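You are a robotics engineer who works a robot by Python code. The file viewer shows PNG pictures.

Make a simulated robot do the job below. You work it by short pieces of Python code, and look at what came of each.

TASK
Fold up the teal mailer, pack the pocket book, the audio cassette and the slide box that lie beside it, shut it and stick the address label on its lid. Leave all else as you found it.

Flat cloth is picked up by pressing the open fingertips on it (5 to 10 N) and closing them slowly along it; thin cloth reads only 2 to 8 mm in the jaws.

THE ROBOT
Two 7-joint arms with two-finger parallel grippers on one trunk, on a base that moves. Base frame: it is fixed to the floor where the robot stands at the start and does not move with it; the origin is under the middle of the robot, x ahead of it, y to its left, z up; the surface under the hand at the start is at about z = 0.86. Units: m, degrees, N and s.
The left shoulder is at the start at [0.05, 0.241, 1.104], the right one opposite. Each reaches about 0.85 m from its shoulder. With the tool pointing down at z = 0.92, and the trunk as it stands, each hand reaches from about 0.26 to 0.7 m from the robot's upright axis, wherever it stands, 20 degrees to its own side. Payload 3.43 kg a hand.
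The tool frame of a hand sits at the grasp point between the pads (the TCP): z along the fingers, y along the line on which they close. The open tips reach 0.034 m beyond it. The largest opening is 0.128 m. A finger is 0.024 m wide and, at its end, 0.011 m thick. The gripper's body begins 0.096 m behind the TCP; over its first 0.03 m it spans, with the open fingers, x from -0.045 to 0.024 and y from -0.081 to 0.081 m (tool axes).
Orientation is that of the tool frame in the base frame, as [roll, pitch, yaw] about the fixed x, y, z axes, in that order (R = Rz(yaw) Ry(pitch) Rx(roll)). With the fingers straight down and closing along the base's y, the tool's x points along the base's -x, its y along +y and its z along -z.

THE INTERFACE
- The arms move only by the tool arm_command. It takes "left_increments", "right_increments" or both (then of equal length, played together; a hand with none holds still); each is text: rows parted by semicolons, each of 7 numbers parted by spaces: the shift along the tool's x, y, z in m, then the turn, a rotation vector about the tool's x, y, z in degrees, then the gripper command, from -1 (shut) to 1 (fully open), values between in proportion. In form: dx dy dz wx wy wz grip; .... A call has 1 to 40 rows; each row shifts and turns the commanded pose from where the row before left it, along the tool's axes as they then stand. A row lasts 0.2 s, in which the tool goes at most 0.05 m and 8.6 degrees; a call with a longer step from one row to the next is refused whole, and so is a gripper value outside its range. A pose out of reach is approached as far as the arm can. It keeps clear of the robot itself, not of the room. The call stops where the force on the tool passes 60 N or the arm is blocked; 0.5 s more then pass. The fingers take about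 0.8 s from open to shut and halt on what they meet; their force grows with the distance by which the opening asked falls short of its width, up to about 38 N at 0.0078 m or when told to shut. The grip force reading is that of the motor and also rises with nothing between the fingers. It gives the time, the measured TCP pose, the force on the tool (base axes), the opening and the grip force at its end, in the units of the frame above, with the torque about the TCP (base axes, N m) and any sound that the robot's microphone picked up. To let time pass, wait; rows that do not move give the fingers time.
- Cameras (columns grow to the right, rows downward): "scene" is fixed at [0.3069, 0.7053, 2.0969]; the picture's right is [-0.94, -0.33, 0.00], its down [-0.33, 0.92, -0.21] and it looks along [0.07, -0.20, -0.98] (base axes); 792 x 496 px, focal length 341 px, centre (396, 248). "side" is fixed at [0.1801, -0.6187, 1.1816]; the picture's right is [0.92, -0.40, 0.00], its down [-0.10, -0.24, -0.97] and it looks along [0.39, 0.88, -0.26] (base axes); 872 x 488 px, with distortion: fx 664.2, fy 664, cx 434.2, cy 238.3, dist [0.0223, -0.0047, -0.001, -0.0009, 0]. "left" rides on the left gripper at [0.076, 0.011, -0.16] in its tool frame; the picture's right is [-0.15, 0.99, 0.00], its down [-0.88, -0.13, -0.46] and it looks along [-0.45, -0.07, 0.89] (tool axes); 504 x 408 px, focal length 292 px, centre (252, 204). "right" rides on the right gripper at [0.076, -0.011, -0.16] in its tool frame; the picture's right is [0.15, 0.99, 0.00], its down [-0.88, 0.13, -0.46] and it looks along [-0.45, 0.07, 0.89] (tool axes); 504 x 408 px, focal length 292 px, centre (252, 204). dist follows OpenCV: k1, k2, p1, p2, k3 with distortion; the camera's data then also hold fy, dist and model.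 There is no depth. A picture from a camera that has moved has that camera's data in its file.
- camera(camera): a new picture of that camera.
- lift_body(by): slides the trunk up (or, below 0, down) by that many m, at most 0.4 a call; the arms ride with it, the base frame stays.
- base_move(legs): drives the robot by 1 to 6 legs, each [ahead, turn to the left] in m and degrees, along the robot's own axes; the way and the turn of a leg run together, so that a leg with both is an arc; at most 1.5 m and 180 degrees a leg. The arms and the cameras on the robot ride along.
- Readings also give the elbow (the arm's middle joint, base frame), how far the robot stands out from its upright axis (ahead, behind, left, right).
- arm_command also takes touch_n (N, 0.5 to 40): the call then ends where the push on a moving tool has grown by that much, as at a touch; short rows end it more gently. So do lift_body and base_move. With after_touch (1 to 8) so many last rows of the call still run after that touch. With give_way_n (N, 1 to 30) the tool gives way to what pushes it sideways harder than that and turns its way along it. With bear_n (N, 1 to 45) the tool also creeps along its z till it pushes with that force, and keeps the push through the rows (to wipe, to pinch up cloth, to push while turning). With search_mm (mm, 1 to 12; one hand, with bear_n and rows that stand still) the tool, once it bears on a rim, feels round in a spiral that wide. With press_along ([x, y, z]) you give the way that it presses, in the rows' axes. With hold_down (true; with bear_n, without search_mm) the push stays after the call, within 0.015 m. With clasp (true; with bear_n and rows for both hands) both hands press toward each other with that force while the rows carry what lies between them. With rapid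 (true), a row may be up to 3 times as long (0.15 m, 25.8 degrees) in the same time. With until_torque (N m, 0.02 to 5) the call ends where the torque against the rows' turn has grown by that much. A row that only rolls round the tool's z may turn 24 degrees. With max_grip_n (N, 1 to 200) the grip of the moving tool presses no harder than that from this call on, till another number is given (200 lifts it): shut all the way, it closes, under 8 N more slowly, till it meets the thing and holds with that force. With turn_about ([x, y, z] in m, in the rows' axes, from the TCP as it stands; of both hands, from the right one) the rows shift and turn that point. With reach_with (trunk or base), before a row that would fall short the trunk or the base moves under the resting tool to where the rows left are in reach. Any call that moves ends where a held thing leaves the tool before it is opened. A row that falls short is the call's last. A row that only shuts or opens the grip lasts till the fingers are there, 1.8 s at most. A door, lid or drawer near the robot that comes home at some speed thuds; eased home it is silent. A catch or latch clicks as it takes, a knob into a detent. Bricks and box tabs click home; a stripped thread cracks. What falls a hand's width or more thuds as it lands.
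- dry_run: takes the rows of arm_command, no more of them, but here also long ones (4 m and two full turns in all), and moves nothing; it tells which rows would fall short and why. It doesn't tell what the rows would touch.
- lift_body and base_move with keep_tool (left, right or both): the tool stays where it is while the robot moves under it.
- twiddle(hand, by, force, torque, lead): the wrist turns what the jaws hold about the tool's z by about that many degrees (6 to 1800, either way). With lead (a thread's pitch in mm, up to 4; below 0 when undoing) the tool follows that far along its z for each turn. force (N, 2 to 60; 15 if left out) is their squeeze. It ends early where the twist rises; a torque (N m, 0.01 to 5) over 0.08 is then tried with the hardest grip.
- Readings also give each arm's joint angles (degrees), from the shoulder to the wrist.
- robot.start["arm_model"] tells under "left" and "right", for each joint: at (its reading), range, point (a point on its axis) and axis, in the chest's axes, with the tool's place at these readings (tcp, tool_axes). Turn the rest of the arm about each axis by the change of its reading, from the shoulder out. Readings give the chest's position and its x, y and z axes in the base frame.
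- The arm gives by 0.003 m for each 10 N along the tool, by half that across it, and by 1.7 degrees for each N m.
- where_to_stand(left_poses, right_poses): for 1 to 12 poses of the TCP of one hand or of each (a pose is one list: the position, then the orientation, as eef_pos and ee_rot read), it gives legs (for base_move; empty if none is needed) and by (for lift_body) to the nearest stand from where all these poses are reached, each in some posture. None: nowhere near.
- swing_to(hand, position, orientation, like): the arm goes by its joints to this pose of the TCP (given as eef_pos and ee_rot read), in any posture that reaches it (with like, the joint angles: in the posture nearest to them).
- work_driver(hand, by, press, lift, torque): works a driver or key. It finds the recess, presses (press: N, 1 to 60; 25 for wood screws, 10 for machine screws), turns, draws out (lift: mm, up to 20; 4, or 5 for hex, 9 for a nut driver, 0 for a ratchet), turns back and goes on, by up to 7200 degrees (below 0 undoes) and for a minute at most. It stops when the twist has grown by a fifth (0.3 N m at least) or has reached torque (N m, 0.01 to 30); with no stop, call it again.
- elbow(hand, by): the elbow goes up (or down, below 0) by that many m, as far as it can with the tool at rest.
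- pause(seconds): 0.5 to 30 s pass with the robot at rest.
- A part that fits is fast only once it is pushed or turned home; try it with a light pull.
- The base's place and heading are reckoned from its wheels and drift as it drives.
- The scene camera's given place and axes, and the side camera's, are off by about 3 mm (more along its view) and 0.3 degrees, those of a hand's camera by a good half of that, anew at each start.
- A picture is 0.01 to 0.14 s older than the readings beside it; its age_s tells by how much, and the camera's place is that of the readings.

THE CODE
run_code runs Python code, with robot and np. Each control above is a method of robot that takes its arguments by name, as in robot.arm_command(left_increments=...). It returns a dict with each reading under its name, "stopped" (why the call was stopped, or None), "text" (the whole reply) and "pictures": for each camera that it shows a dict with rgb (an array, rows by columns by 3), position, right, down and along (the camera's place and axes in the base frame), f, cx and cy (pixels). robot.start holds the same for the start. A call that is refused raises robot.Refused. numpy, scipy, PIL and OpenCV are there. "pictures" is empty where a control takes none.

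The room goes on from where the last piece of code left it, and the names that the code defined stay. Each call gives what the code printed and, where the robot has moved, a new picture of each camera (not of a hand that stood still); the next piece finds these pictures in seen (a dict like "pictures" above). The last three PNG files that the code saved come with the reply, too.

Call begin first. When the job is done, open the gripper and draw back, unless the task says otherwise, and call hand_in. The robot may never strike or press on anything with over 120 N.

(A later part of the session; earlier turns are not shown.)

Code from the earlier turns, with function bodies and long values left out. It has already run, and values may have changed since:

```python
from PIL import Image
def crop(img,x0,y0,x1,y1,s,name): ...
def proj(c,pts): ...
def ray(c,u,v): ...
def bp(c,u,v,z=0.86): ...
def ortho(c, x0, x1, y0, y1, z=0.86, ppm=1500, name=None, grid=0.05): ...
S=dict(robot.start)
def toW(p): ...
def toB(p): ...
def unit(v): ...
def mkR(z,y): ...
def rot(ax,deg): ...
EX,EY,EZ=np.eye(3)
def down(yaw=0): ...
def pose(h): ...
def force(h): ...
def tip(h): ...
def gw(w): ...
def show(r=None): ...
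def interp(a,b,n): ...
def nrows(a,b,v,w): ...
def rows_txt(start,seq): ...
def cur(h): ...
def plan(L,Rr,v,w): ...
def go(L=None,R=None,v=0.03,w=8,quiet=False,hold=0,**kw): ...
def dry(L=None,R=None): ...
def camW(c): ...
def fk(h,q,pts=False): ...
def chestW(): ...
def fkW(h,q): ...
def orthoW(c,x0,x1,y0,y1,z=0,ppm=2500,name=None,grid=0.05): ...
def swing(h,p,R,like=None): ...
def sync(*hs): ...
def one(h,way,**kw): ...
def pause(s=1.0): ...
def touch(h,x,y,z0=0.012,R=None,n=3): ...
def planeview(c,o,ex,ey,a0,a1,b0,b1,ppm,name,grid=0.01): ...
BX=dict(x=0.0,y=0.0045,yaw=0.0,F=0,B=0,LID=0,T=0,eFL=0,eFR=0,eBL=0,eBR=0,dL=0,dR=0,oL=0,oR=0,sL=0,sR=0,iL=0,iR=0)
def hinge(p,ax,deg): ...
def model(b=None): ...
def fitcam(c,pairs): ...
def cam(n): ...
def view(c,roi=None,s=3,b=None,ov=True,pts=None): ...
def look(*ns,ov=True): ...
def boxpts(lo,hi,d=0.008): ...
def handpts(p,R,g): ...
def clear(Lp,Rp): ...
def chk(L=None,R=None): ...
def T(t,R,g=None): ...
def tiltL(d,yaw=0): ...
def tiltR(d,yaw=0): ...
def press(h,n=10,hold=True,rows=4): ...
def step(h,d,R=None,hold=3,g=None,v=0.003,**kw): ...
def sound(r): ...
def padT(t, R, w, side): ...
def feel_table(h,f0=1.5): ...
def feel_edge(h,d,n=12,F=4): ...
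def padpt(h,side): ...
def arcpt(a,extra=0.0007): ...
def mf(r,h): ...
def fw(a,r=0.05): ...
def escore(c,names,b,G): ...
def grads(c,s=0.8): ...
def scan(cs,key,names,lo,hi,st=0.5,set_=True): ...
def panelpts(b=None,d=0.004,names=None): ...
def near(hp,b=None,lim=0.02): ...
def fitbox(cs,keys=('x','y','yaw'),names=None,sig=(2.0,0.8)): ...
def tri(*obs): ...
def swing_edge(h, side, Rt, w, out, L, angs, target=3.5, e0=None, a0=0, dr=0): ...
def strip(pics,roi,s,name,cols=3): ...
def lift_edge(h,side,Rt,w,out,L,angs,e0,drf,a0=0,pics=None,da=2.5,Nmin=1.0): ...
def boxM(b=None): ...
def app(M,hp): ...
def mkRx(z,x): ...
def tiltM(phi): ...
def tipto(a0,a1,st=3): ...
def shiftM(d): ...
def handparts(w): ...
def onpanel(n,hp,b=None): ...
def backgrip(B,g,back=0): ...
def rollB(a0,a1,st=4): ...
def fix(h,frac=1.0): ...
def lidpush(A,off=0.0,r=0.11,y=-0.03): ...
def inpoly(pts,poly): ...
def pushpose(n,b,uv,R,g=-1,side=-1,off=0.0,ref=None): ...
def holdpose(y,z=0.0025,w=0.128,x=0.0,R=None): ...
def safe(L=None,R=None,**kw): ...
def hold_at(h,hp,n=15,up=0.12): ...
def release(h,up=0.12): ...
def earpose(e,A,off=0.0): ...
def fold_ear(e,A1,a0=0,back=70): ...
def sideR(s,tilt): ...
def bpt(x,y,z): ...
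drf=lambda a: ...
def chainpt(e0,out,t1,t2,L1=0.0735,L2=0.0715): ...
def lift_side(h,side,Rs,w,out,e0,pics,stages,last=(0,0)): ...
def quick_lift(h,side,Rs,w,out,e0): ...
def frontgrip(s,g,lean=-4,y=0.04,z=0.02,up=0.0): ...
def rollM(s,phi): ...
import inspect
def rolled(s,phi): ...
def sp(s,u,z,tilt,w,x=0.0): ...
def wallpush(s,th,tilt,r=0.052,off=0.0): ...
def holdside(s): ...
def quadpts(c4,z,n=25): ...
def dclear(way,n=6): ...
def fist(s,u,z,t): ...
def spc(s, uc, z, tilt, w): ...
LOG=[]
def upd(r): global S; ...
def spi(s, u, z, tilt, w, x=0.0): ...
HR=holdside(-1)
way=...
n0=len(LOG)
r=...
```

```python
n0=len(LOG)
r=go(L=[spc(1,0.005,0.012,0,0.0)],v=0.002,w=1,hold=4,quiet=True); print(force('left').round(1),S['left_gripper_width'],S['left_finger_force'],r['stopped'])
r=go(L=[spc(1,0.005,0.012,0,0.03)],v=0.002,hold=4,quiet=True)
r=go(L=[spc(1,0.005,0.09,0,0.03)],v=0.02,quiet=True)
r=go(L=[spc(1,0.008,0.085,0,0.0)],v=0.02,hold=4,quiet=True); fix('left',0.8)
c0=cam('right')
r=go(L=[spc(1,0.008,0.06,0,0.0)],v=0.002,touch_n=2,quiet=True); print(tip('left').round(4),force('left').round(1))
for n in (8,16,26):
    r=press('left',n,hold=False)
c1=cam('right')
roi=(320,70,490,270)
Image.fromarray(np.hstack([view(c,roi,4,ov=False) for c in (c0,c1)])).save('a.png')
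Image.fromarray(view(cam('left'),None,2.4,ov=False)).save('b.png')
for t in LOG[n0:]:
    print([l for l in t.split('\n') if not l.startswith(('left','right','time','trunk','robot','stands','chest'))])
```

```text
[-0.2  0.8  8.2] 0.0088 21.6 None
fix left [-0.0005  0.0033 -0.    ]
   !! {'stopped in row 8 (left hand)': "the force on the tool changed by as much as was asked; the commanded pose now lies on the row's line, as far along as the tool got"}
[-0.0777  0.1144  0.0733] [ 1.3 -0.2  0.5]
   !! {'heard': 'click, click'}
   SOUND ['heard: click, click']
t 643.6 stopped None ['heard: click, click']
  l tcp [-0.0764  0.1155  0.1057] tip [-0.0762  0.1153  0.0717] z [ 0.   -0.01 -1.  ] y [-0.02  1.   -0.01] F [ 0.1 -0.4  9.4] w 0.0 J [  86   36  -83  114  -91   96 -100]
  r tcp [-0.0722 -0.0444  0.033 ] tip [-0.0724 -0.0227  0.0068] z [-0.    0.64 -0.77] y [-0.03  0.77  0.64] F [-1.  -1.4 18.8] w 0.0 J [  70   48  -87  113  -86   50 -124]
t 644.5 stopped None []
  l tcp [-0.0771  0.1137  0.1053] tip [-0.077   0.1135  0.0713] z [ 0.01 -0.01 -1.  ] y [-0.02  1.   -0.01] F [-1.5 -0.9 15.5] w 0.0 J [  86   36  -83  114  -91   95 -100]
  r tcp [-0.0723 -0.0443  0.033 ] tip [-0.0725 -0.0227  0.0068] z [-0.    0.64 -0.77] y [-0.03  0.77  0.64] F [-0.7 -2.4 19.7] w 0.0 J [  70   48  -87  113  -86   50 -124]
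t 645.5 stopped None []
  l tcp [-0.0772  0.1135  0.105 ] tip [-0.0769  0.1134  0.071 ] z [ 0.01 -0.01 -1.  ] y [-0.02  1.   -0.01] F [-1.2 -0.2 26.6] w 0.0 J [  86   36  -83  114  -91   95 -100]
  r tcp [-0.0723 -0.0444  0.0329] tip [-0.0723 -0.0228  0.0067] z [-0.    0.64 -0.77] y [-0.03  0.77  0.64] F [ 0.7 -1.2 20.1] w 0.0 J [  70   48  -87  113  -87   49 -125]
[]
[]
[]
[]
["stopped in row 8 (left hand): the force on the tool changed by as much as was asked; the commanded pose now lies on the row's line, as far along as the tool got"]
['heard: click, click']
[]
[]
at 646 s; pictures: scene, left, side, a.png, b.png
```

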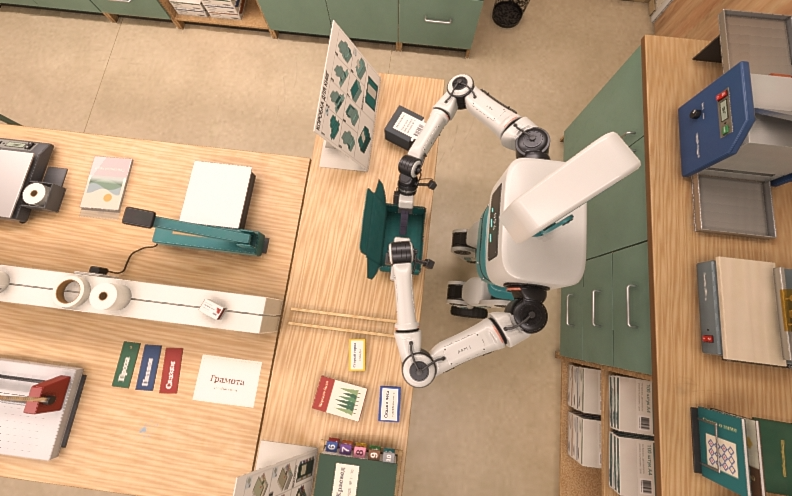

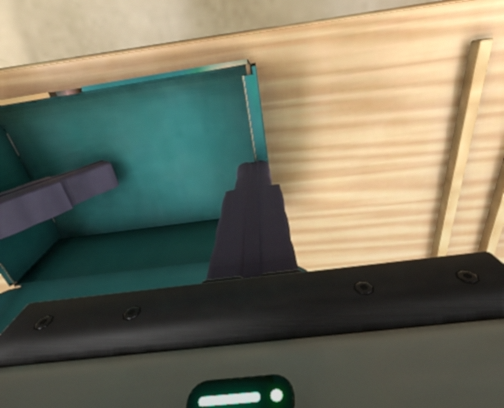

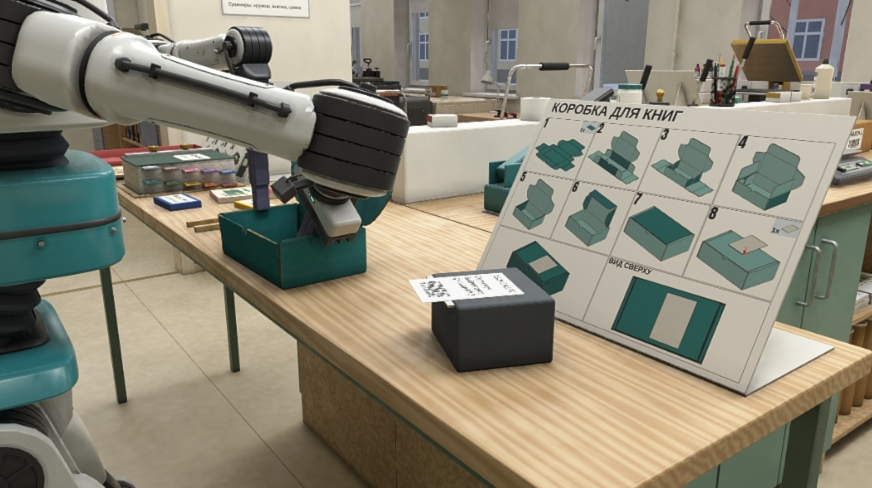

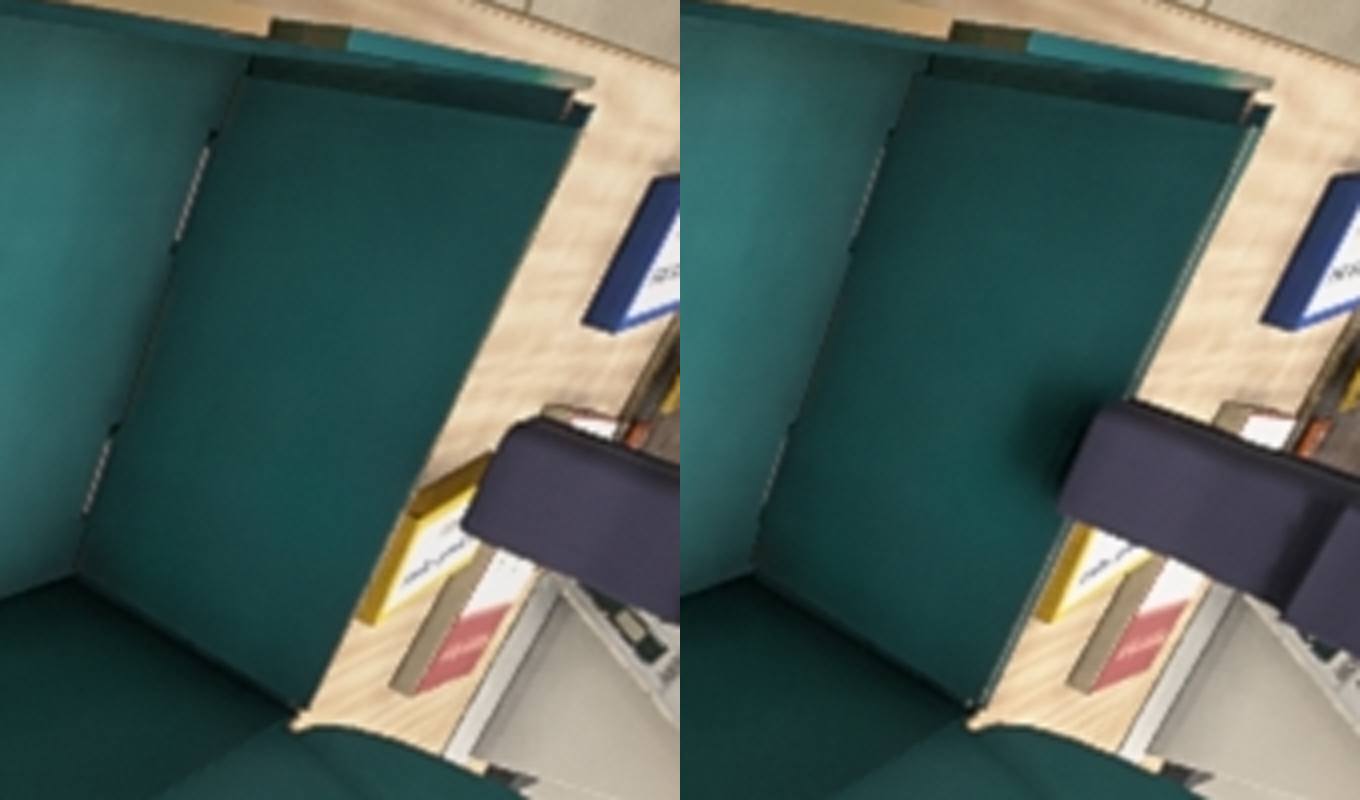

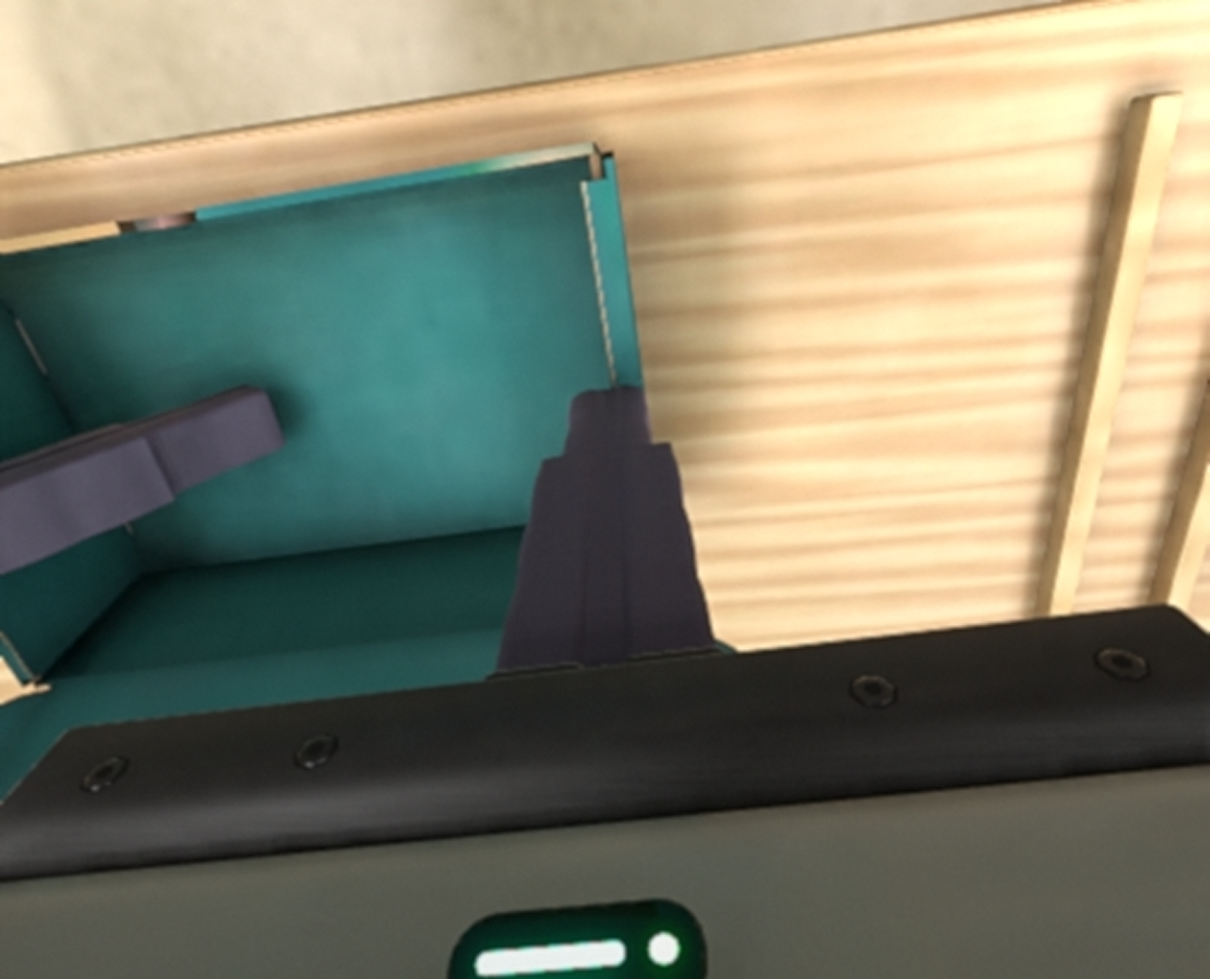

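```python
release('left',0.07)
c2=cam('right')
safe(L=[T([-0.10,0.2,0.16],tiltL(30),-1)],quiet=True)
release('right',0.10)
cs=[cam('side'),cam('scene')]; BX.update(oL=90,sL=90,iL=90,eFL=90,eBL=90)
fitbox(cs,('x','y','yaw','F','LID'),names=['base','F','oR','oL','LID','T','dR','dL'])
safe(R=[spc(-1,0.008,0.11,0,0.0),spc(-1,0.008,0.085,0,0.0)],hold=2,quiet=True); fix('right',0.8)
r=go(R=[spc(-1,0.008,0.06,0,0.0)],v=0.002,touch_n=2,quiet=True); print(tip('right').round(4),force('right').round(1))
for n in (8,16,24):
    r=press('right',n,hold=False)
release('right',0.07)
Image.fromarray(view(c2,roi,4,ov=False)).save('c.png')
look('left','right',ov=False)
```

```text
{'x': -0.0758, 'y': 0.0034, 'yaw': 1.1533, 'F': 86.3712, 'LID': -13.5621}
fix right [-0.0002 -0.0007  0.0004]
   !! {'heard': 'click, click', 'stopped in row 8 (right hand)': "the force on the tool changed by as much as was asked; the commanded pose now lies on the row's line, as far along as the tool got"}
   SOUND ['heard: click, click']
[-0.0747 -0.1088  0.0725] [-0.1  0.5  0.2]
t 655.1 stopped None []
  l tcp [-0.0992  0.2176  0.1908] tip [-0.099   0.2007  0.1613] z [ 0.01 -0.5  -0.87] y [-0.    0.87 -0.5 ] F [-0.   0.9 -0.4] w 0.0 J [  80   74  -65  120  -65   82 -132]
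  r tcp [-0.0748 -0.1084  0.106 ] tip [-0.0748 -0.1082  0.072 ] z [-0.    0.01 -1.  ] y [-0.02  1.    0.01] F [-0.9 -0.7  8.3] w 0.0 J [  95   34  -92  113  -86   88 -102]
t 656.2 stopped None []
  l tcp [-0.0997  0.2177  0.191 ] tip [-0.0995  0.2008  0.1615] z [ 0.01 -0.5  -0.87] y [-0.    0.87 -0.5 ] F [-0.1 -0.3  0.2] w 0.0 J [  80   74  -65  120  -65   82 -132]
  r tcp [-0.075  -0.107   0.1054] tip [-0.0749 -0.107   0.0714] z [ 0.  0. -1.] y [-0.02  1.    0.  ] F [-1.6 -1.3 16.6] w 0.0 J [  95   34  -92  113  -86   88 -102]
t 657.4 stopped None []
  l tcp [-0.1012  0.2187  0.1917] tip [-0.101   0.2019  0.1622] z [ 0.01 -0.5  -0.87] y [-0.    0.87 -0.5 ] F [-0.7  0.2  1.1] w 0.0 J [  80   74  -65  120  -65   82 -132]
  r tcp [-0.075  -0.1056  0.1039] tip [-0.0748 -0.1057  0.0699] z [ 0.01 -0.   -1.  ] y [-0.02  1.   -0.  ] F [-2.6 -1.6 24.5] w 0.0 J [  95   33  -92  113  -87   88 -102]
at 659 s; pictures: scene, right, left, side, c.png, a.png, b.png
```

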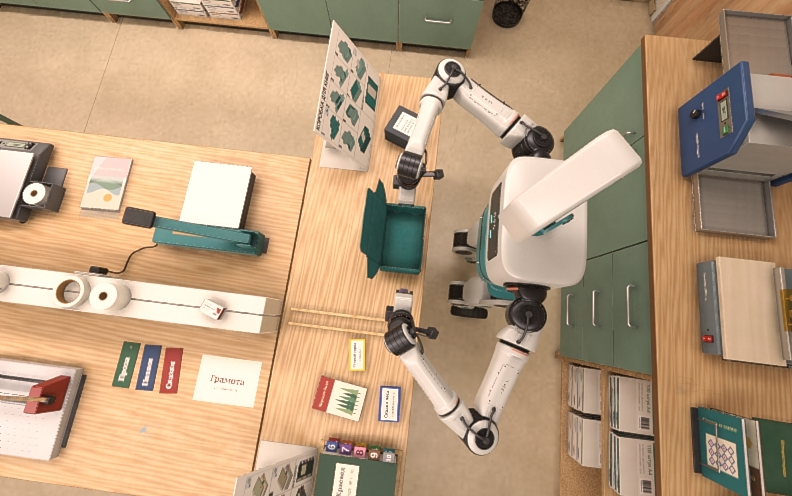

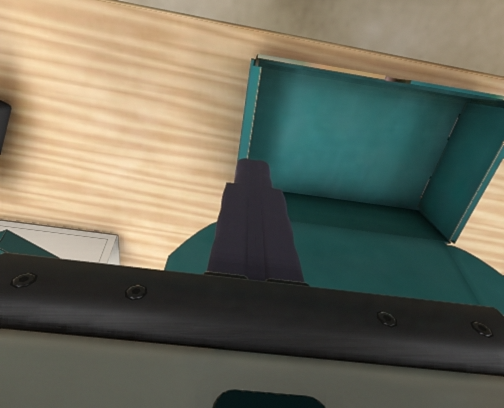

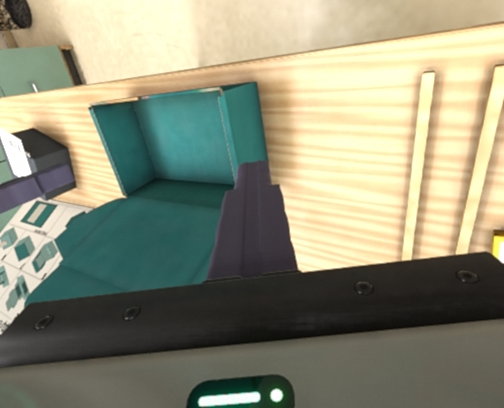

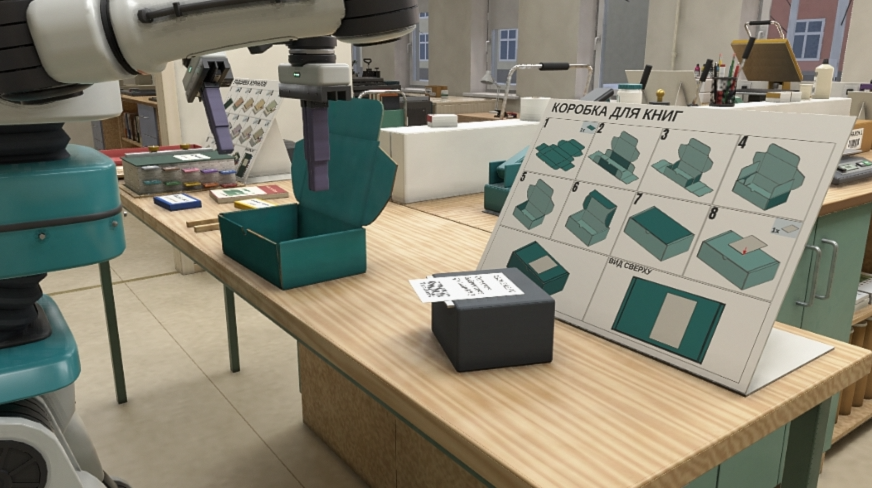

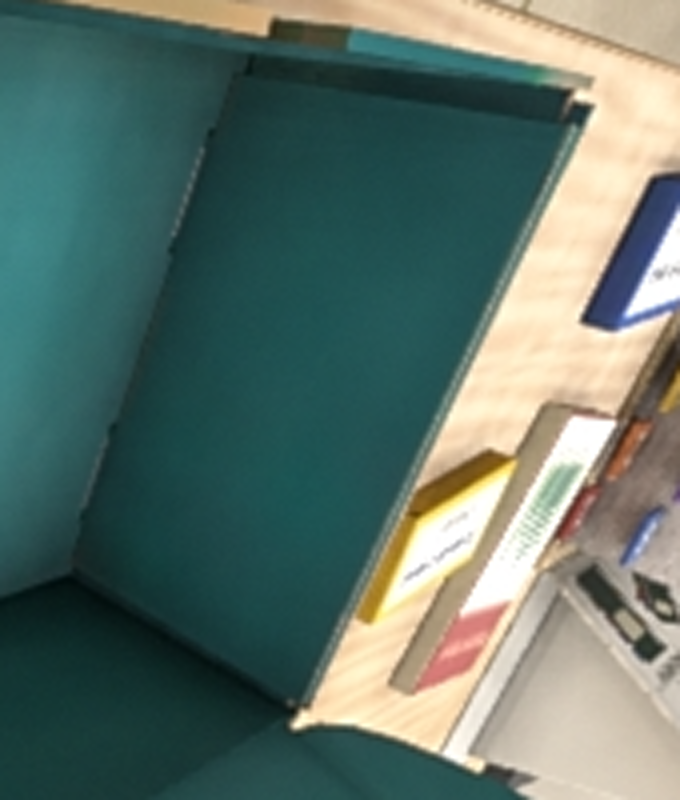

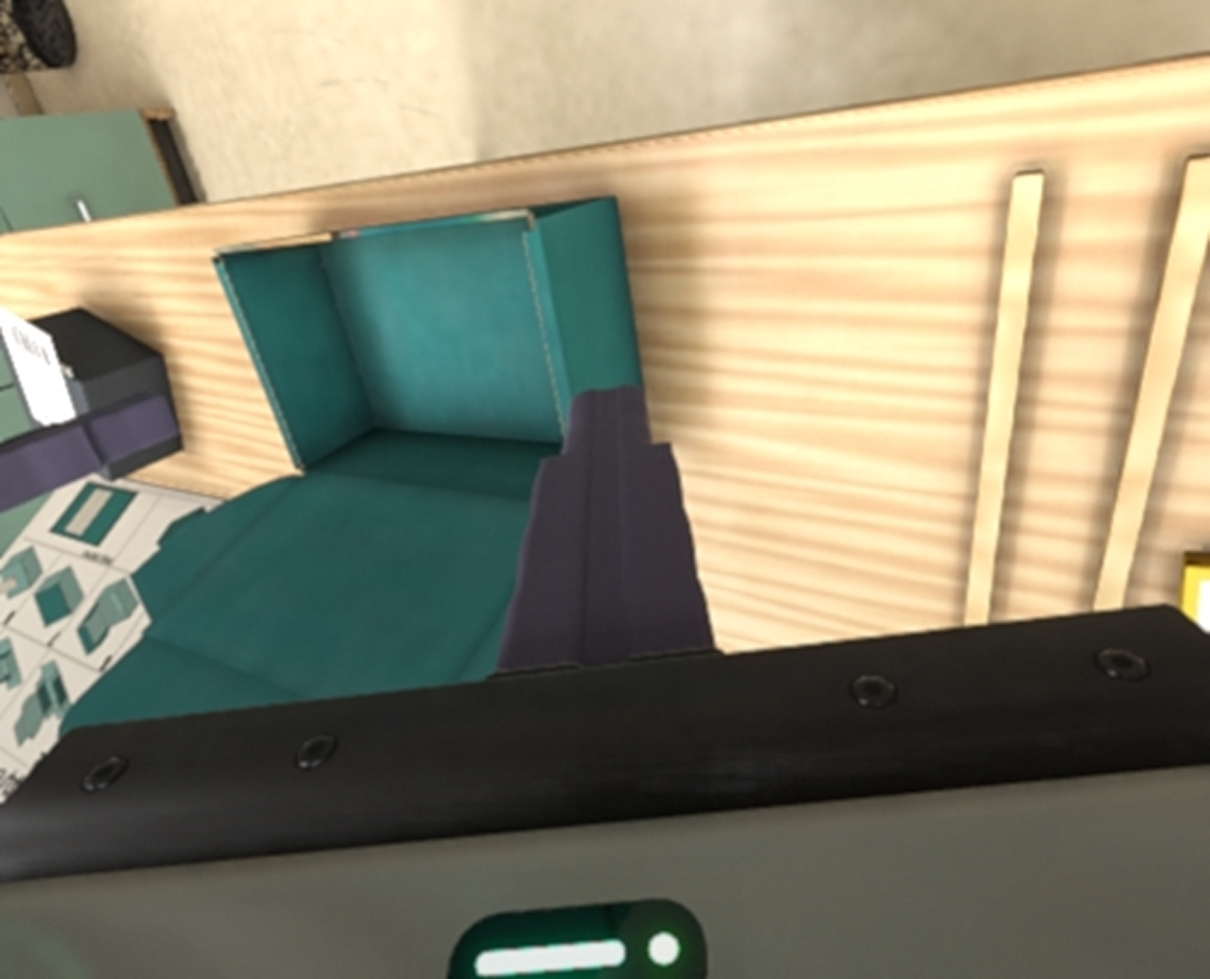

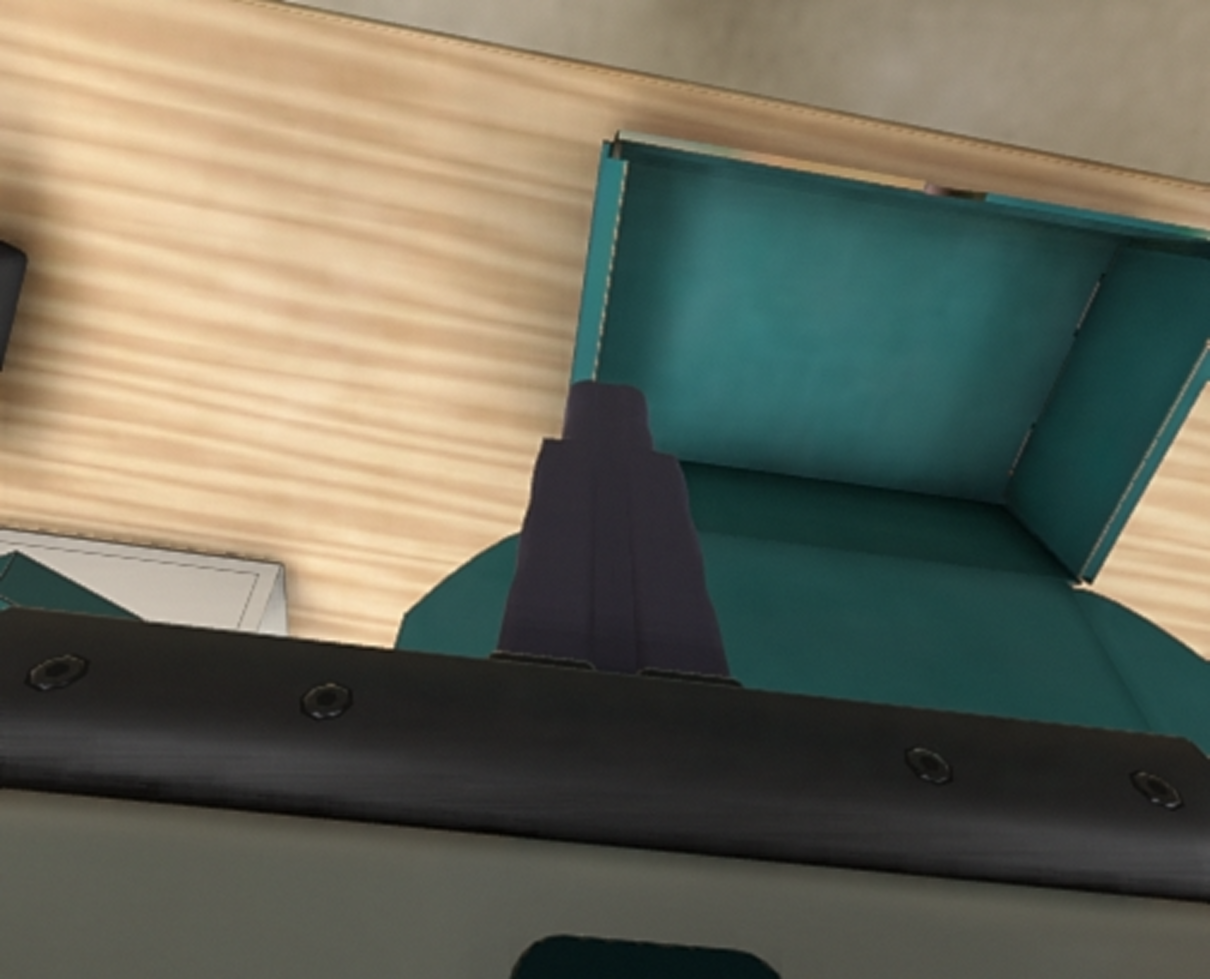

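```python
safe(R=[T([-0.14,-0.25,0.2],tiltR(15),-1)],L=[T([-0.06,0.40,0.16],down(0),1)],quiet=True,hold=2)
I1=cam('left')
safe(L=[T([-0.09,0.58,0.16],down(0),1)],quiet=True,hold=2)
I2=cam('left')
safe(L=[T([0.03,0.54,0.13],rot(EY,-12)@down(0),1)],hold=2)
I3=cam('left')
for c,n in zip((I1,I2,I3),'abc'): Image.fromarray(view(c,None,2.4,ov=False)).save(n+'.png')
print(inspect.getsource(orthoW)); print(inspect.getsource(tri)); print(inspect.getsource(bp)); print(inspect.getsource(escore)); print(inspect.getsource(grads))
```

```text
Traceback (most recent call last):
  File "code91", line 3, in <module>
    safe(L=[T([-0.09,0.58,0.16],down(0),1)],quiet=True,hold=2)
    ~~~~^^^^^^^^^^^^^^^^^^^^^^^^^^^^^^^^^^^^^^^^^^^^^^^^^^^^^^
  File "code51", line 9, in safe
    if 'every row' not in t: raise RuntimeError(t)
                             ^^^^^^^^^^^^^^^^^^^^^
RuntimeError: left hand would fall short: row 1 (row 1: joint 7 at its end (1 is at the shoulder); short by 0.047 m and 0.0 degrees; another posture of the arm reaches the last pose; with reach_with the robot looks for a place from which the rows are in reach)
at 662 s; pictures: scene, right, left, side
```

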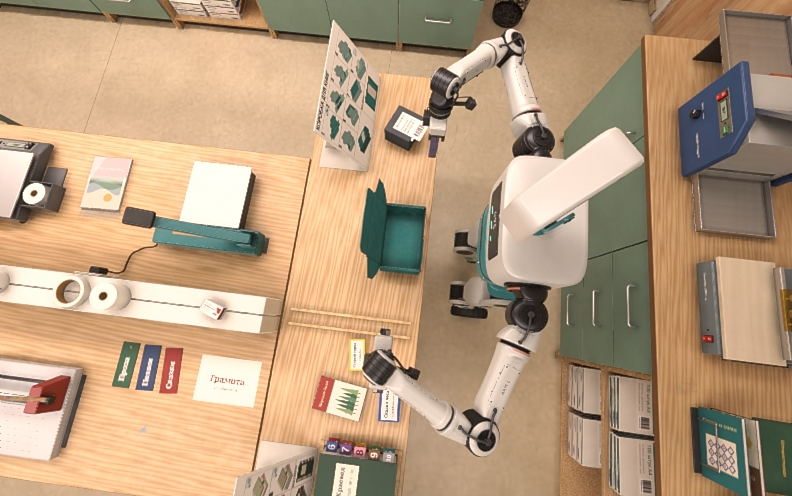

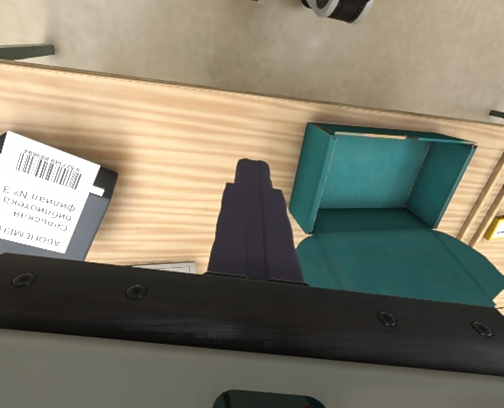

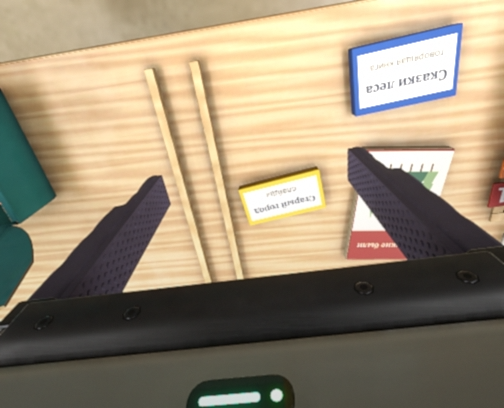

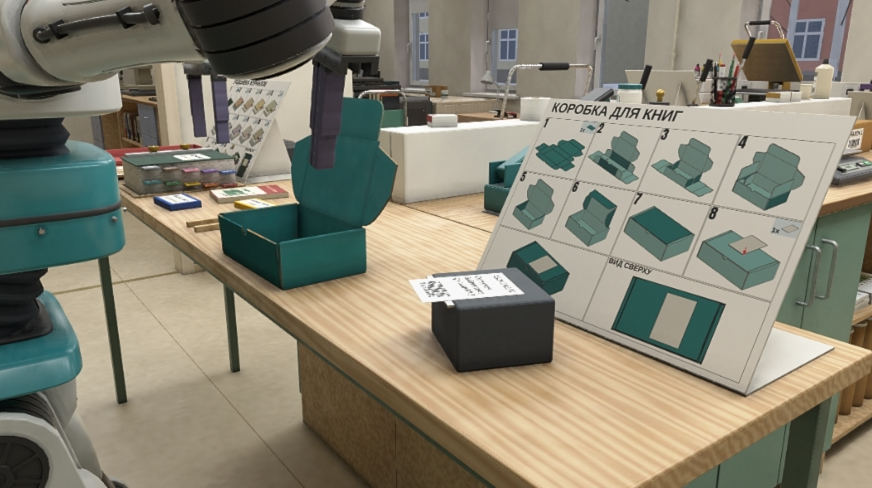

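```python
safe(L=[T([-0.07,0.56,0.15],rot(EY,-8)@down(45),1)],quiet=True,hold=2)
I2=cam('left')
safe(L=[T([0.03,0.55,0.13],rot(EY,-15)@down(30),1)],hold=2)
I3=cam('left')
for c,n in zip((I1,I2,I3),'abc'): Image.fromarray(view(c,None,2.4,ov=False)).save(n+'.png')
```

```text
t 664.8 stopped None []
  l tcp [0.0167 0.5482 0.1649] tip [0.0255 0.5484 0.132 ] z [ 0.26  0.01 -0.97] y [-0.49  0.86 -0.13] F [-0.6  0.7  0.8] w 0.1279 J [  75   78  -62   82  -96   88 -148]
  r tcp [-0.1392 -0.2606  0.2305] tip [-0.1392 -0.2517  0.1977] z [ 0.    0.26 -0.96] y [-0.    0.96  0.26] F [-0.  -0.2 -0.2] w 0.0 J [  98   76  -73  126  -64   96 -125]
at 665 s; pictures: scene, left, side, a.png, b.png, c.png
```

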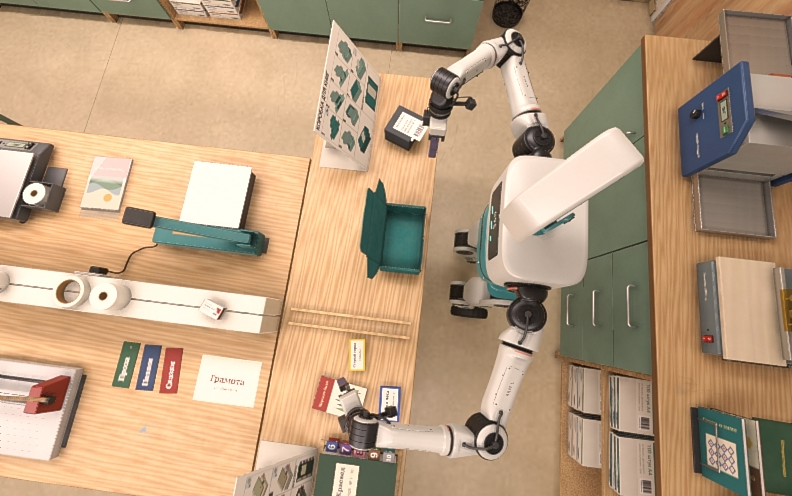

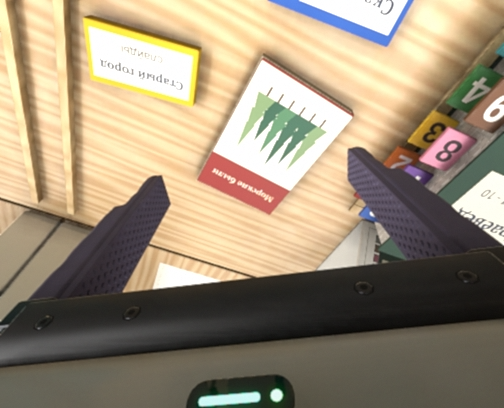

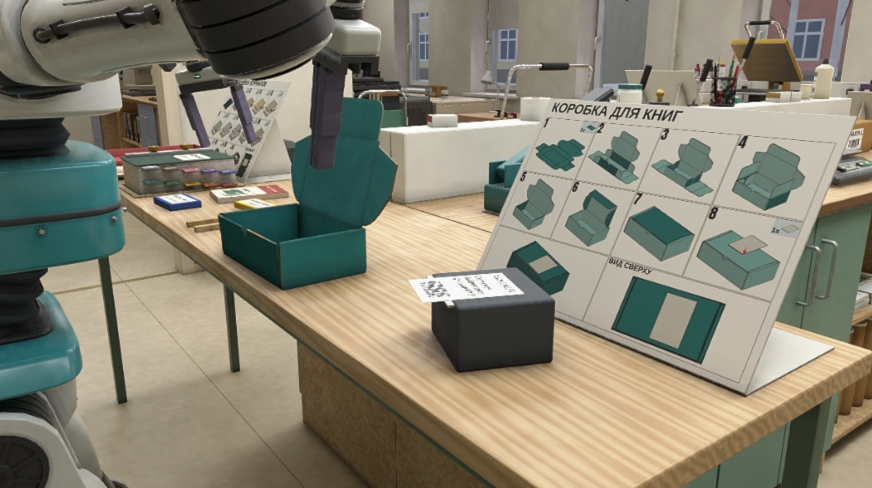

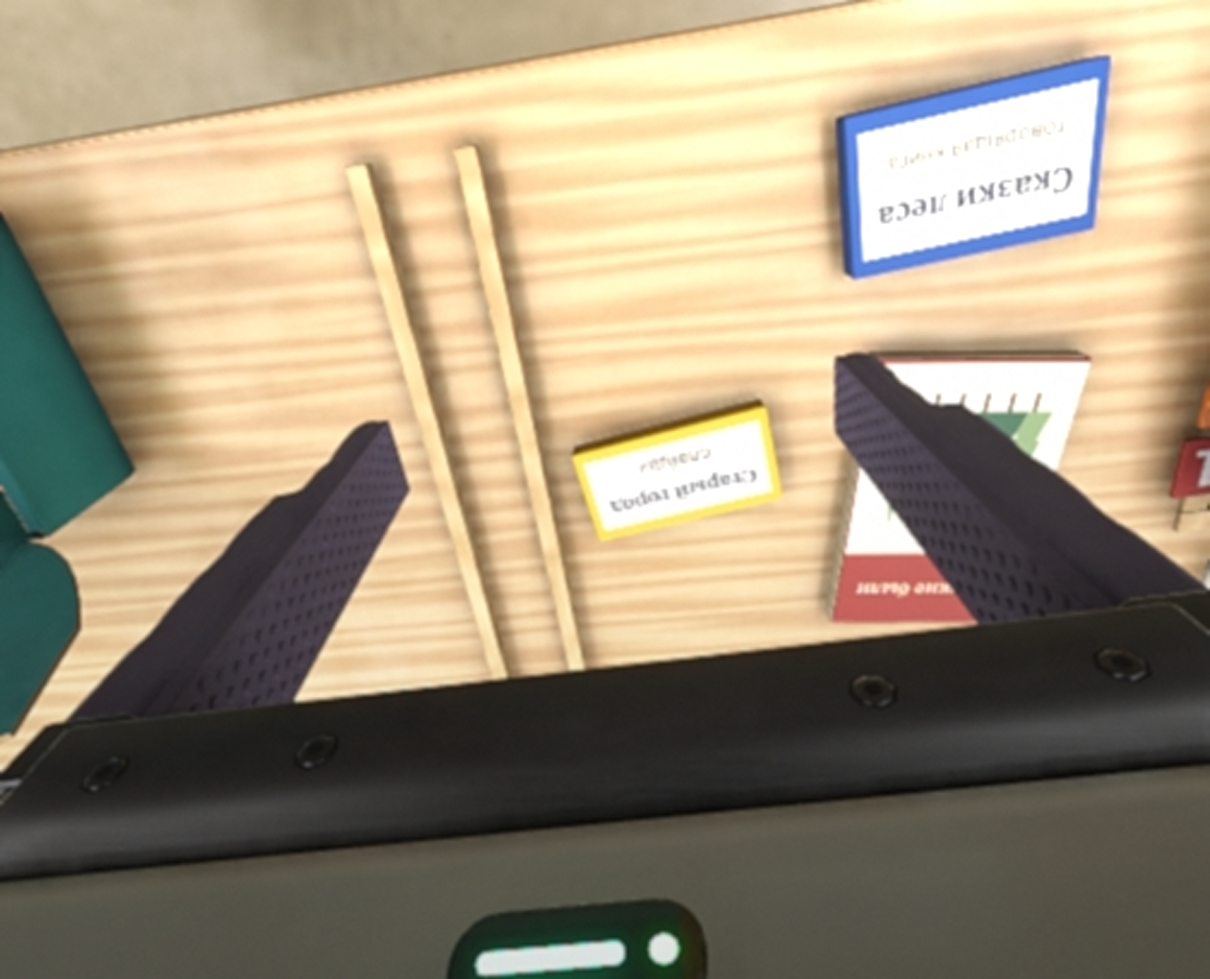

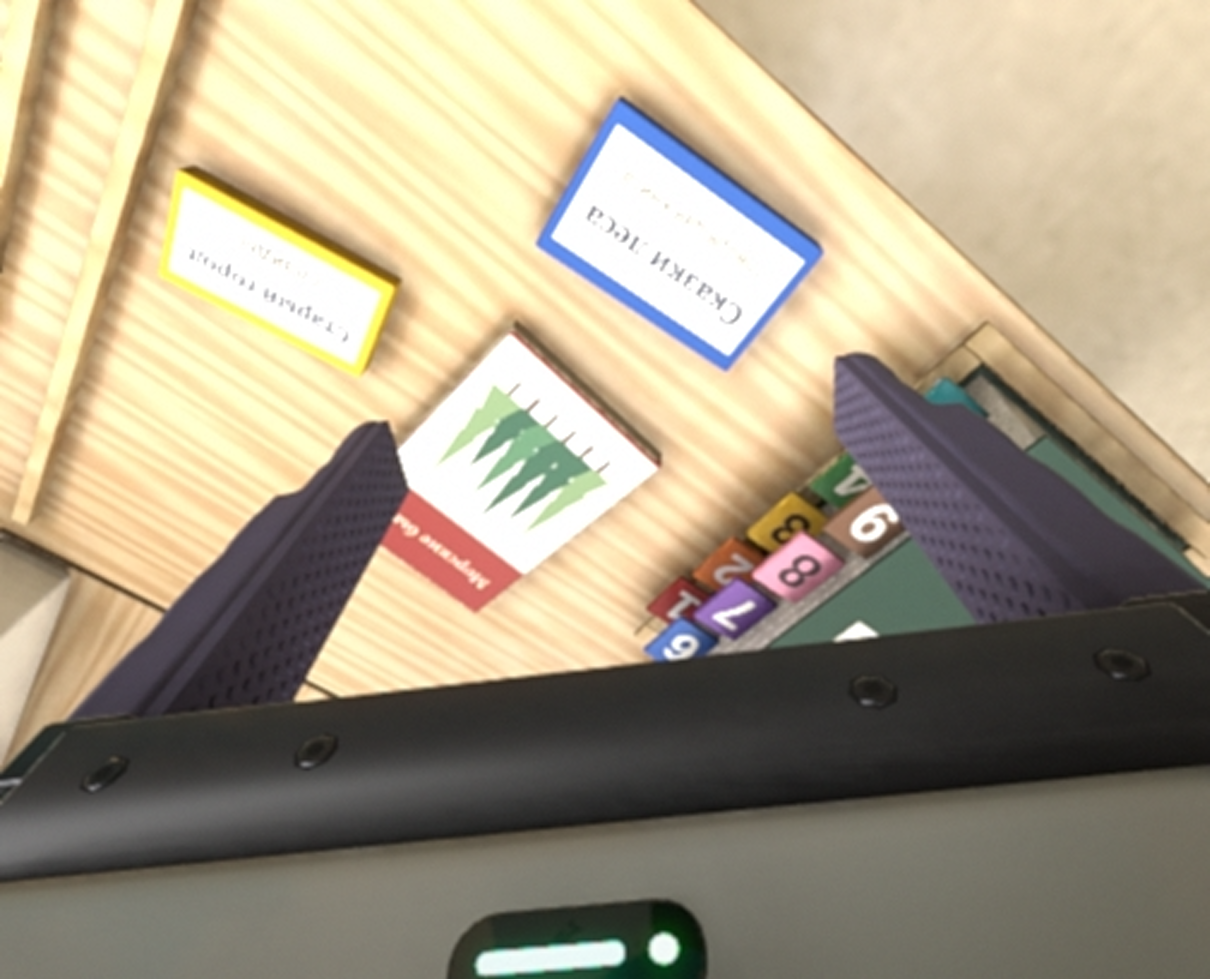

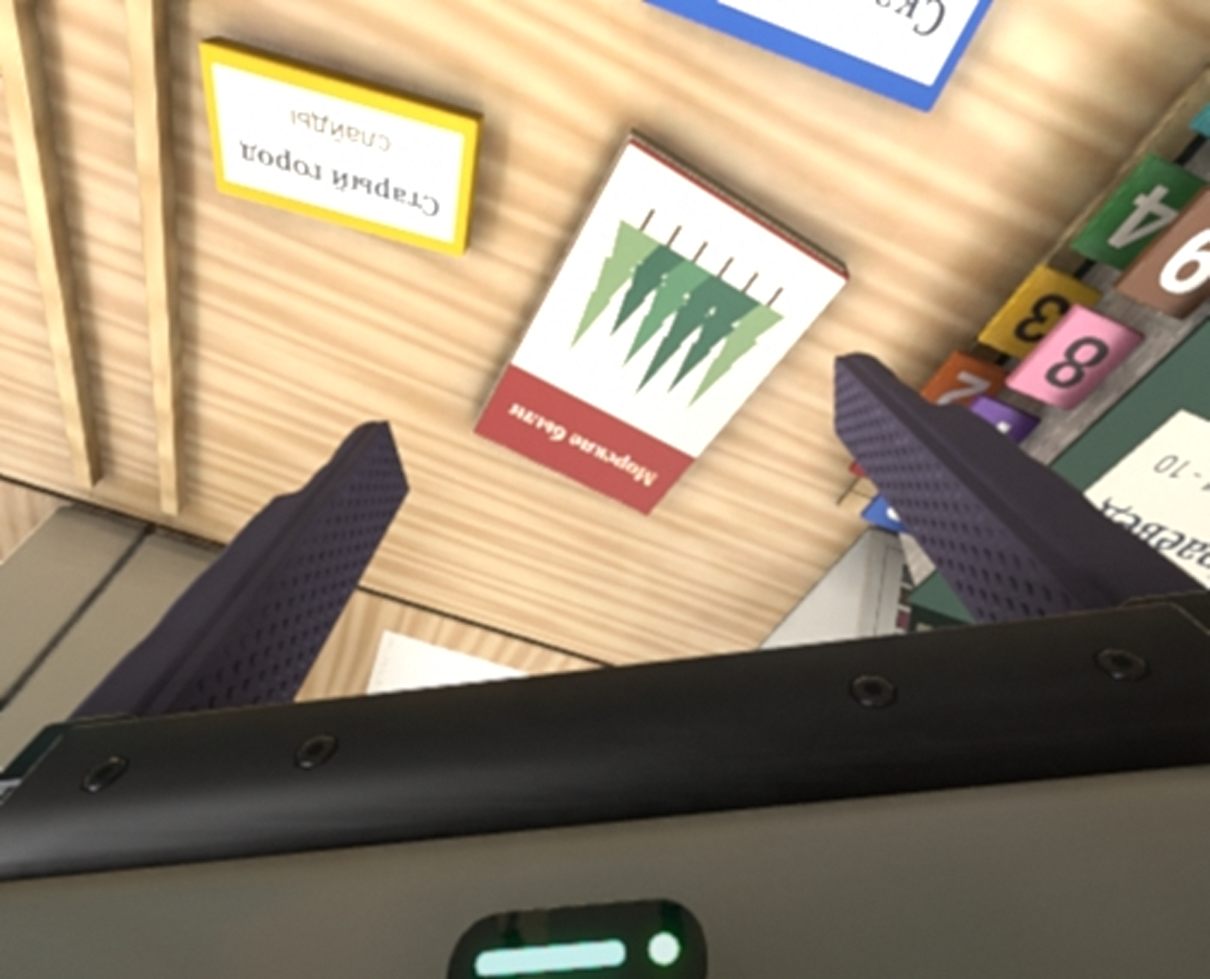

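```python
s=2.4
def tr(*o): return tri(*[(c,u/s,v/s) for c,u,v in o])
obs={'slide':[[(I1,574,457),(I2,178,172),(I3,201,43)],[(I1,764,404),(I2,398,286),(I3,481,120)],[(I1,782,497),(I2,360,377),(I3,463,256)],[(I1,602,541),(I2,159,276),(I3,220,193)]],
'cass':[[(I1,843,118),(I2,621,99)],[(I1,1110,57),(I2,821,251)],[(I1,1092,228),(I2,727,371),(I3,929,112)],[(I1,855,279),(I2,538,243)]],
'book':[[(I2,512,331),(I3,630,139)],[(I1,1090,357),(I2,661,465),(I3,848,279)],[(I2,478,611),(I3,649,515)],[(I1,833,620),(I3,475,431)]]}
IT={}
for k,o in obs.items():
    P=[]
    for q in o:
        p,e=tr(*q); P.append(p); print(k,p,e)
    P=np.array(P); h=np.median(P[:,2])
    Q=np.array([np.mean([bp(c,u/s,v/s,h) for c,u,v in q],0) for q in o])
    e1=(Q[1]-Q[0]+Q[2]-Q[3])/2; e2=(Q[3]-Q[0]+Q[2]-Q[1])/2
    IT[k]=dict(c=Q.mean(0),e1=e1,e2=e2,h=h)
    print(k,'h',h,'c',Q.mean(0).round(4),'len1',np.linalg.norm(e1).round(4),'ang1',np.degrees(np.arctan2(e1[1],e1[0])).round(1),'len2',np.linalg.norm(e2).round(4),'ang2',np.degrees(np.arctan2(e2[1],e2[0])).round(1))
print('binder tabs',tr((I2,780,494),(I3,1044,266)),tr((I2,802,531),(I3,1076,305)))
c=cam('side'); Image.fromarray(view(c,(140,170,310,230),8,ov=False)).save('a.png')
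```

```text
slide [0.013  0.3709 0.0128] [[-0.0, 0.1], [-1.1, -0.2], [1.2, -0.1]]
slide [0.0002 0.4744 0.0062] [[-0.1, 0.1], [-0.7, -0.2], [1.0, -0.1]]
slide [0.0549 0.4812 0.0104] [[-0.2, -0.0], [-0.7, 0.2], [0.8, -0.3]]
slide [0.0682 0.3777 0.0118] [[-0.2, 0.2], [-0.8, 0.5], [1.0, -0.9]]
slide h 0.011099999999999999 c [0.0337 0.4259 0.0111] len1 0.1051 ang1 98.1 len2 0.056 ang2 7.0
cass [-0.1293  0.5143  0.0071] [[-0.1, -0.3], [-0.1, 0.3]]
cass [-0.1363  0.6192  0.0184] [[-0.1, -0.5], [-0.2, 0.4]]
cass [-0.067   0.6276  0.0111] [[-0.2, -0.2], [-0.3, 0.2], [0.5, 0.0]]
cass [-0.0604  0.5189  0.0118] [[-0.3, -0.8], [-0.3, 0.8]]
cass h 0.01145 c [-0.0982  0.5706  0.0115] len1 0.1089 ang1 93.5 len2 0.0693 ang2 4.3
book [-0.0154  0.5311  0.0057] [[-0.6, -0.3], [0.8, 0.3]]
book [-0.0019  0.6384  0.0083] [[-0.7, 0.4], [-0.2, 0.7], [0.9, -1.0]]
book [ 0.1935  0.6273 -0.0257] [[0.2, 0.3], [-0.3, -0.3]]
book [0.1438 0.509  0.0132] [[0.1, 0.5], [0.2, -0.5]]
book h 0.007 c [0.0737 0.5742 0.007 ] len1 0.1085 ang1 82.4 len2 0.1661 ang2 -7.5
binder tabs (array([-0.0453,  0.6798,  0.0483]), [[0.6, 1.3], [-1.2, -1.5]]) (array([-0.0383,  0.7   ,  0.0516]), [[0.1, 0.2], [-0.1, -0.2]])
at 665 s; pictures: a.png
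```

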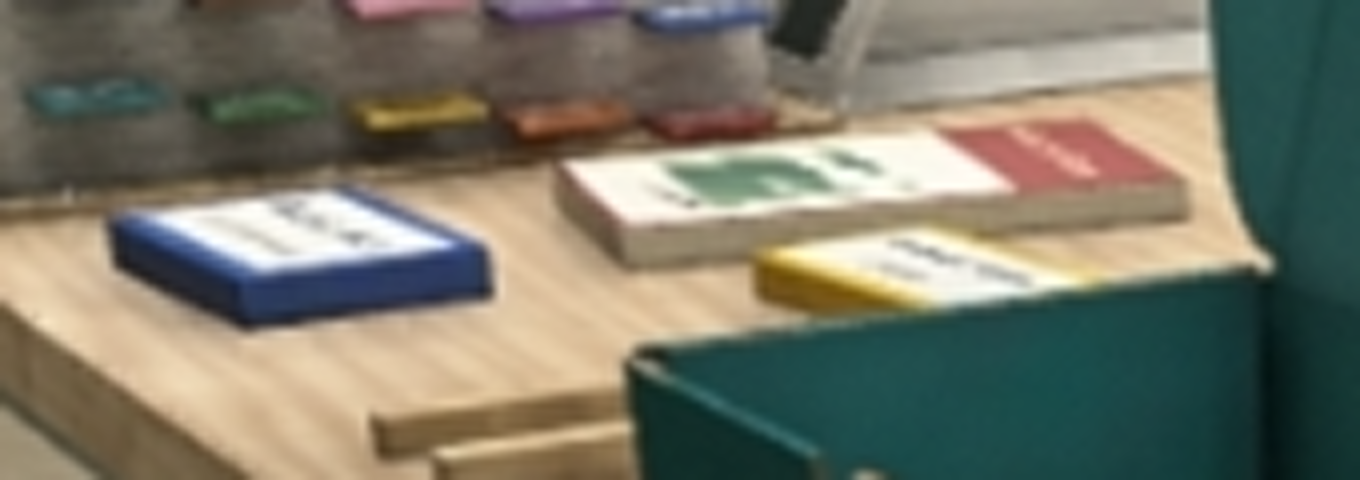

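```python
for k,o in obs.items():
    h=0.011
    Q=np.array([np.mean([bp(c,u/s,v/s,h) for c,u,v in q],0) for q in o])
    e1=(Q[1]-Q[0]+Q[2]-Q[3])/2; e2=(Q[3]-Q[0]+Q[2]-Q[1])/2
    IT[k]=dict(c=Q.mean(0),l1=np.linalg.norm(e1),l2=np.linalg.norm(e2),yaw=(np.degrees(np.arctan2(e1[1],e1[0]))-90+np.degrees(np.arctan2(e2[1],e2[0])))/2); print(k,IT[k])
def inbox(x,y,z,yaw,w): return app(boxM(),T([x,y,z],down(yaw),gw(w)))
hp=inbox(0,0.02,0.085,90,0.107); print(near(hp))
safe(L=[T([-0.07,0.3,0.17],down(80),gw(0.107)),inbox(-0.01,0.02,0.14,90,0.107),hp],hold=2)
c=cam('left'); b0=dict(BX)
fitbox([c],('x','y','yaw'),names=['base','F','B','sR','sL'])
fitbox([c],('x','y','yaw','F','B'),names=['base','F','B','sR','sL'])
look('left')
```

```text
slide {'c': array([0.0337924, 0.4258532, 0.011    ]), 'l1': np.float64(0.1050856100394819), 'l2': np.float64(0.056003002821795454), 'yaw': np.float64(7.596528546092337)}
cass {'c': array([-0.09816048,  0.57076718,  0.011     ]), 'l1': np.float64(0.10899281503526537), 'l2': np.float64(0.06935129828559546), 'yaw': np.float64(3.877106047278582)}
book {'c': array([0.07119179, 0.57321675, 0.011     ]), 'l1': np.float64(0.10723896142817131), 'l2': np.float64(0.16406692458894798), 'yaw': np.float64(-7.53671269224265)}
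['f-F 18', 'f-B 17', 'f-LID 11']
t 669.7 stopped None []
  l tcp [-0.0758  0.0261  0.118 ] tip [-0.0756  0.0263  0.084 ] z [ 0.01  0.   -1.  ] y [-1.   -0.02 -0.01] F [-0.3  0.4 -0.2] w 0.1068 J [ 89  19 -88 105 -91  93  -3]
  r tcp [-0.1393 -0.2607  0.2306] tip [-0.1392 -0.2518  0.1978] z [ 0.    0.26 -0.96] y [-0.    0.96  0.26] F [-0.1 -0.7 -0.2] w 0.0 J [  94   76  -70  126  -65   96 -125]
{'x': -0.0797, 'y': 0.0063, 'yaw': 1.7527}
{'x': -0.0795, 'y': 0.0056, 'yaw': 1.1515, 'F': 86.9667, 'B': 89.0003}
at 670 s; pictures: scene, left, side, a.png
```

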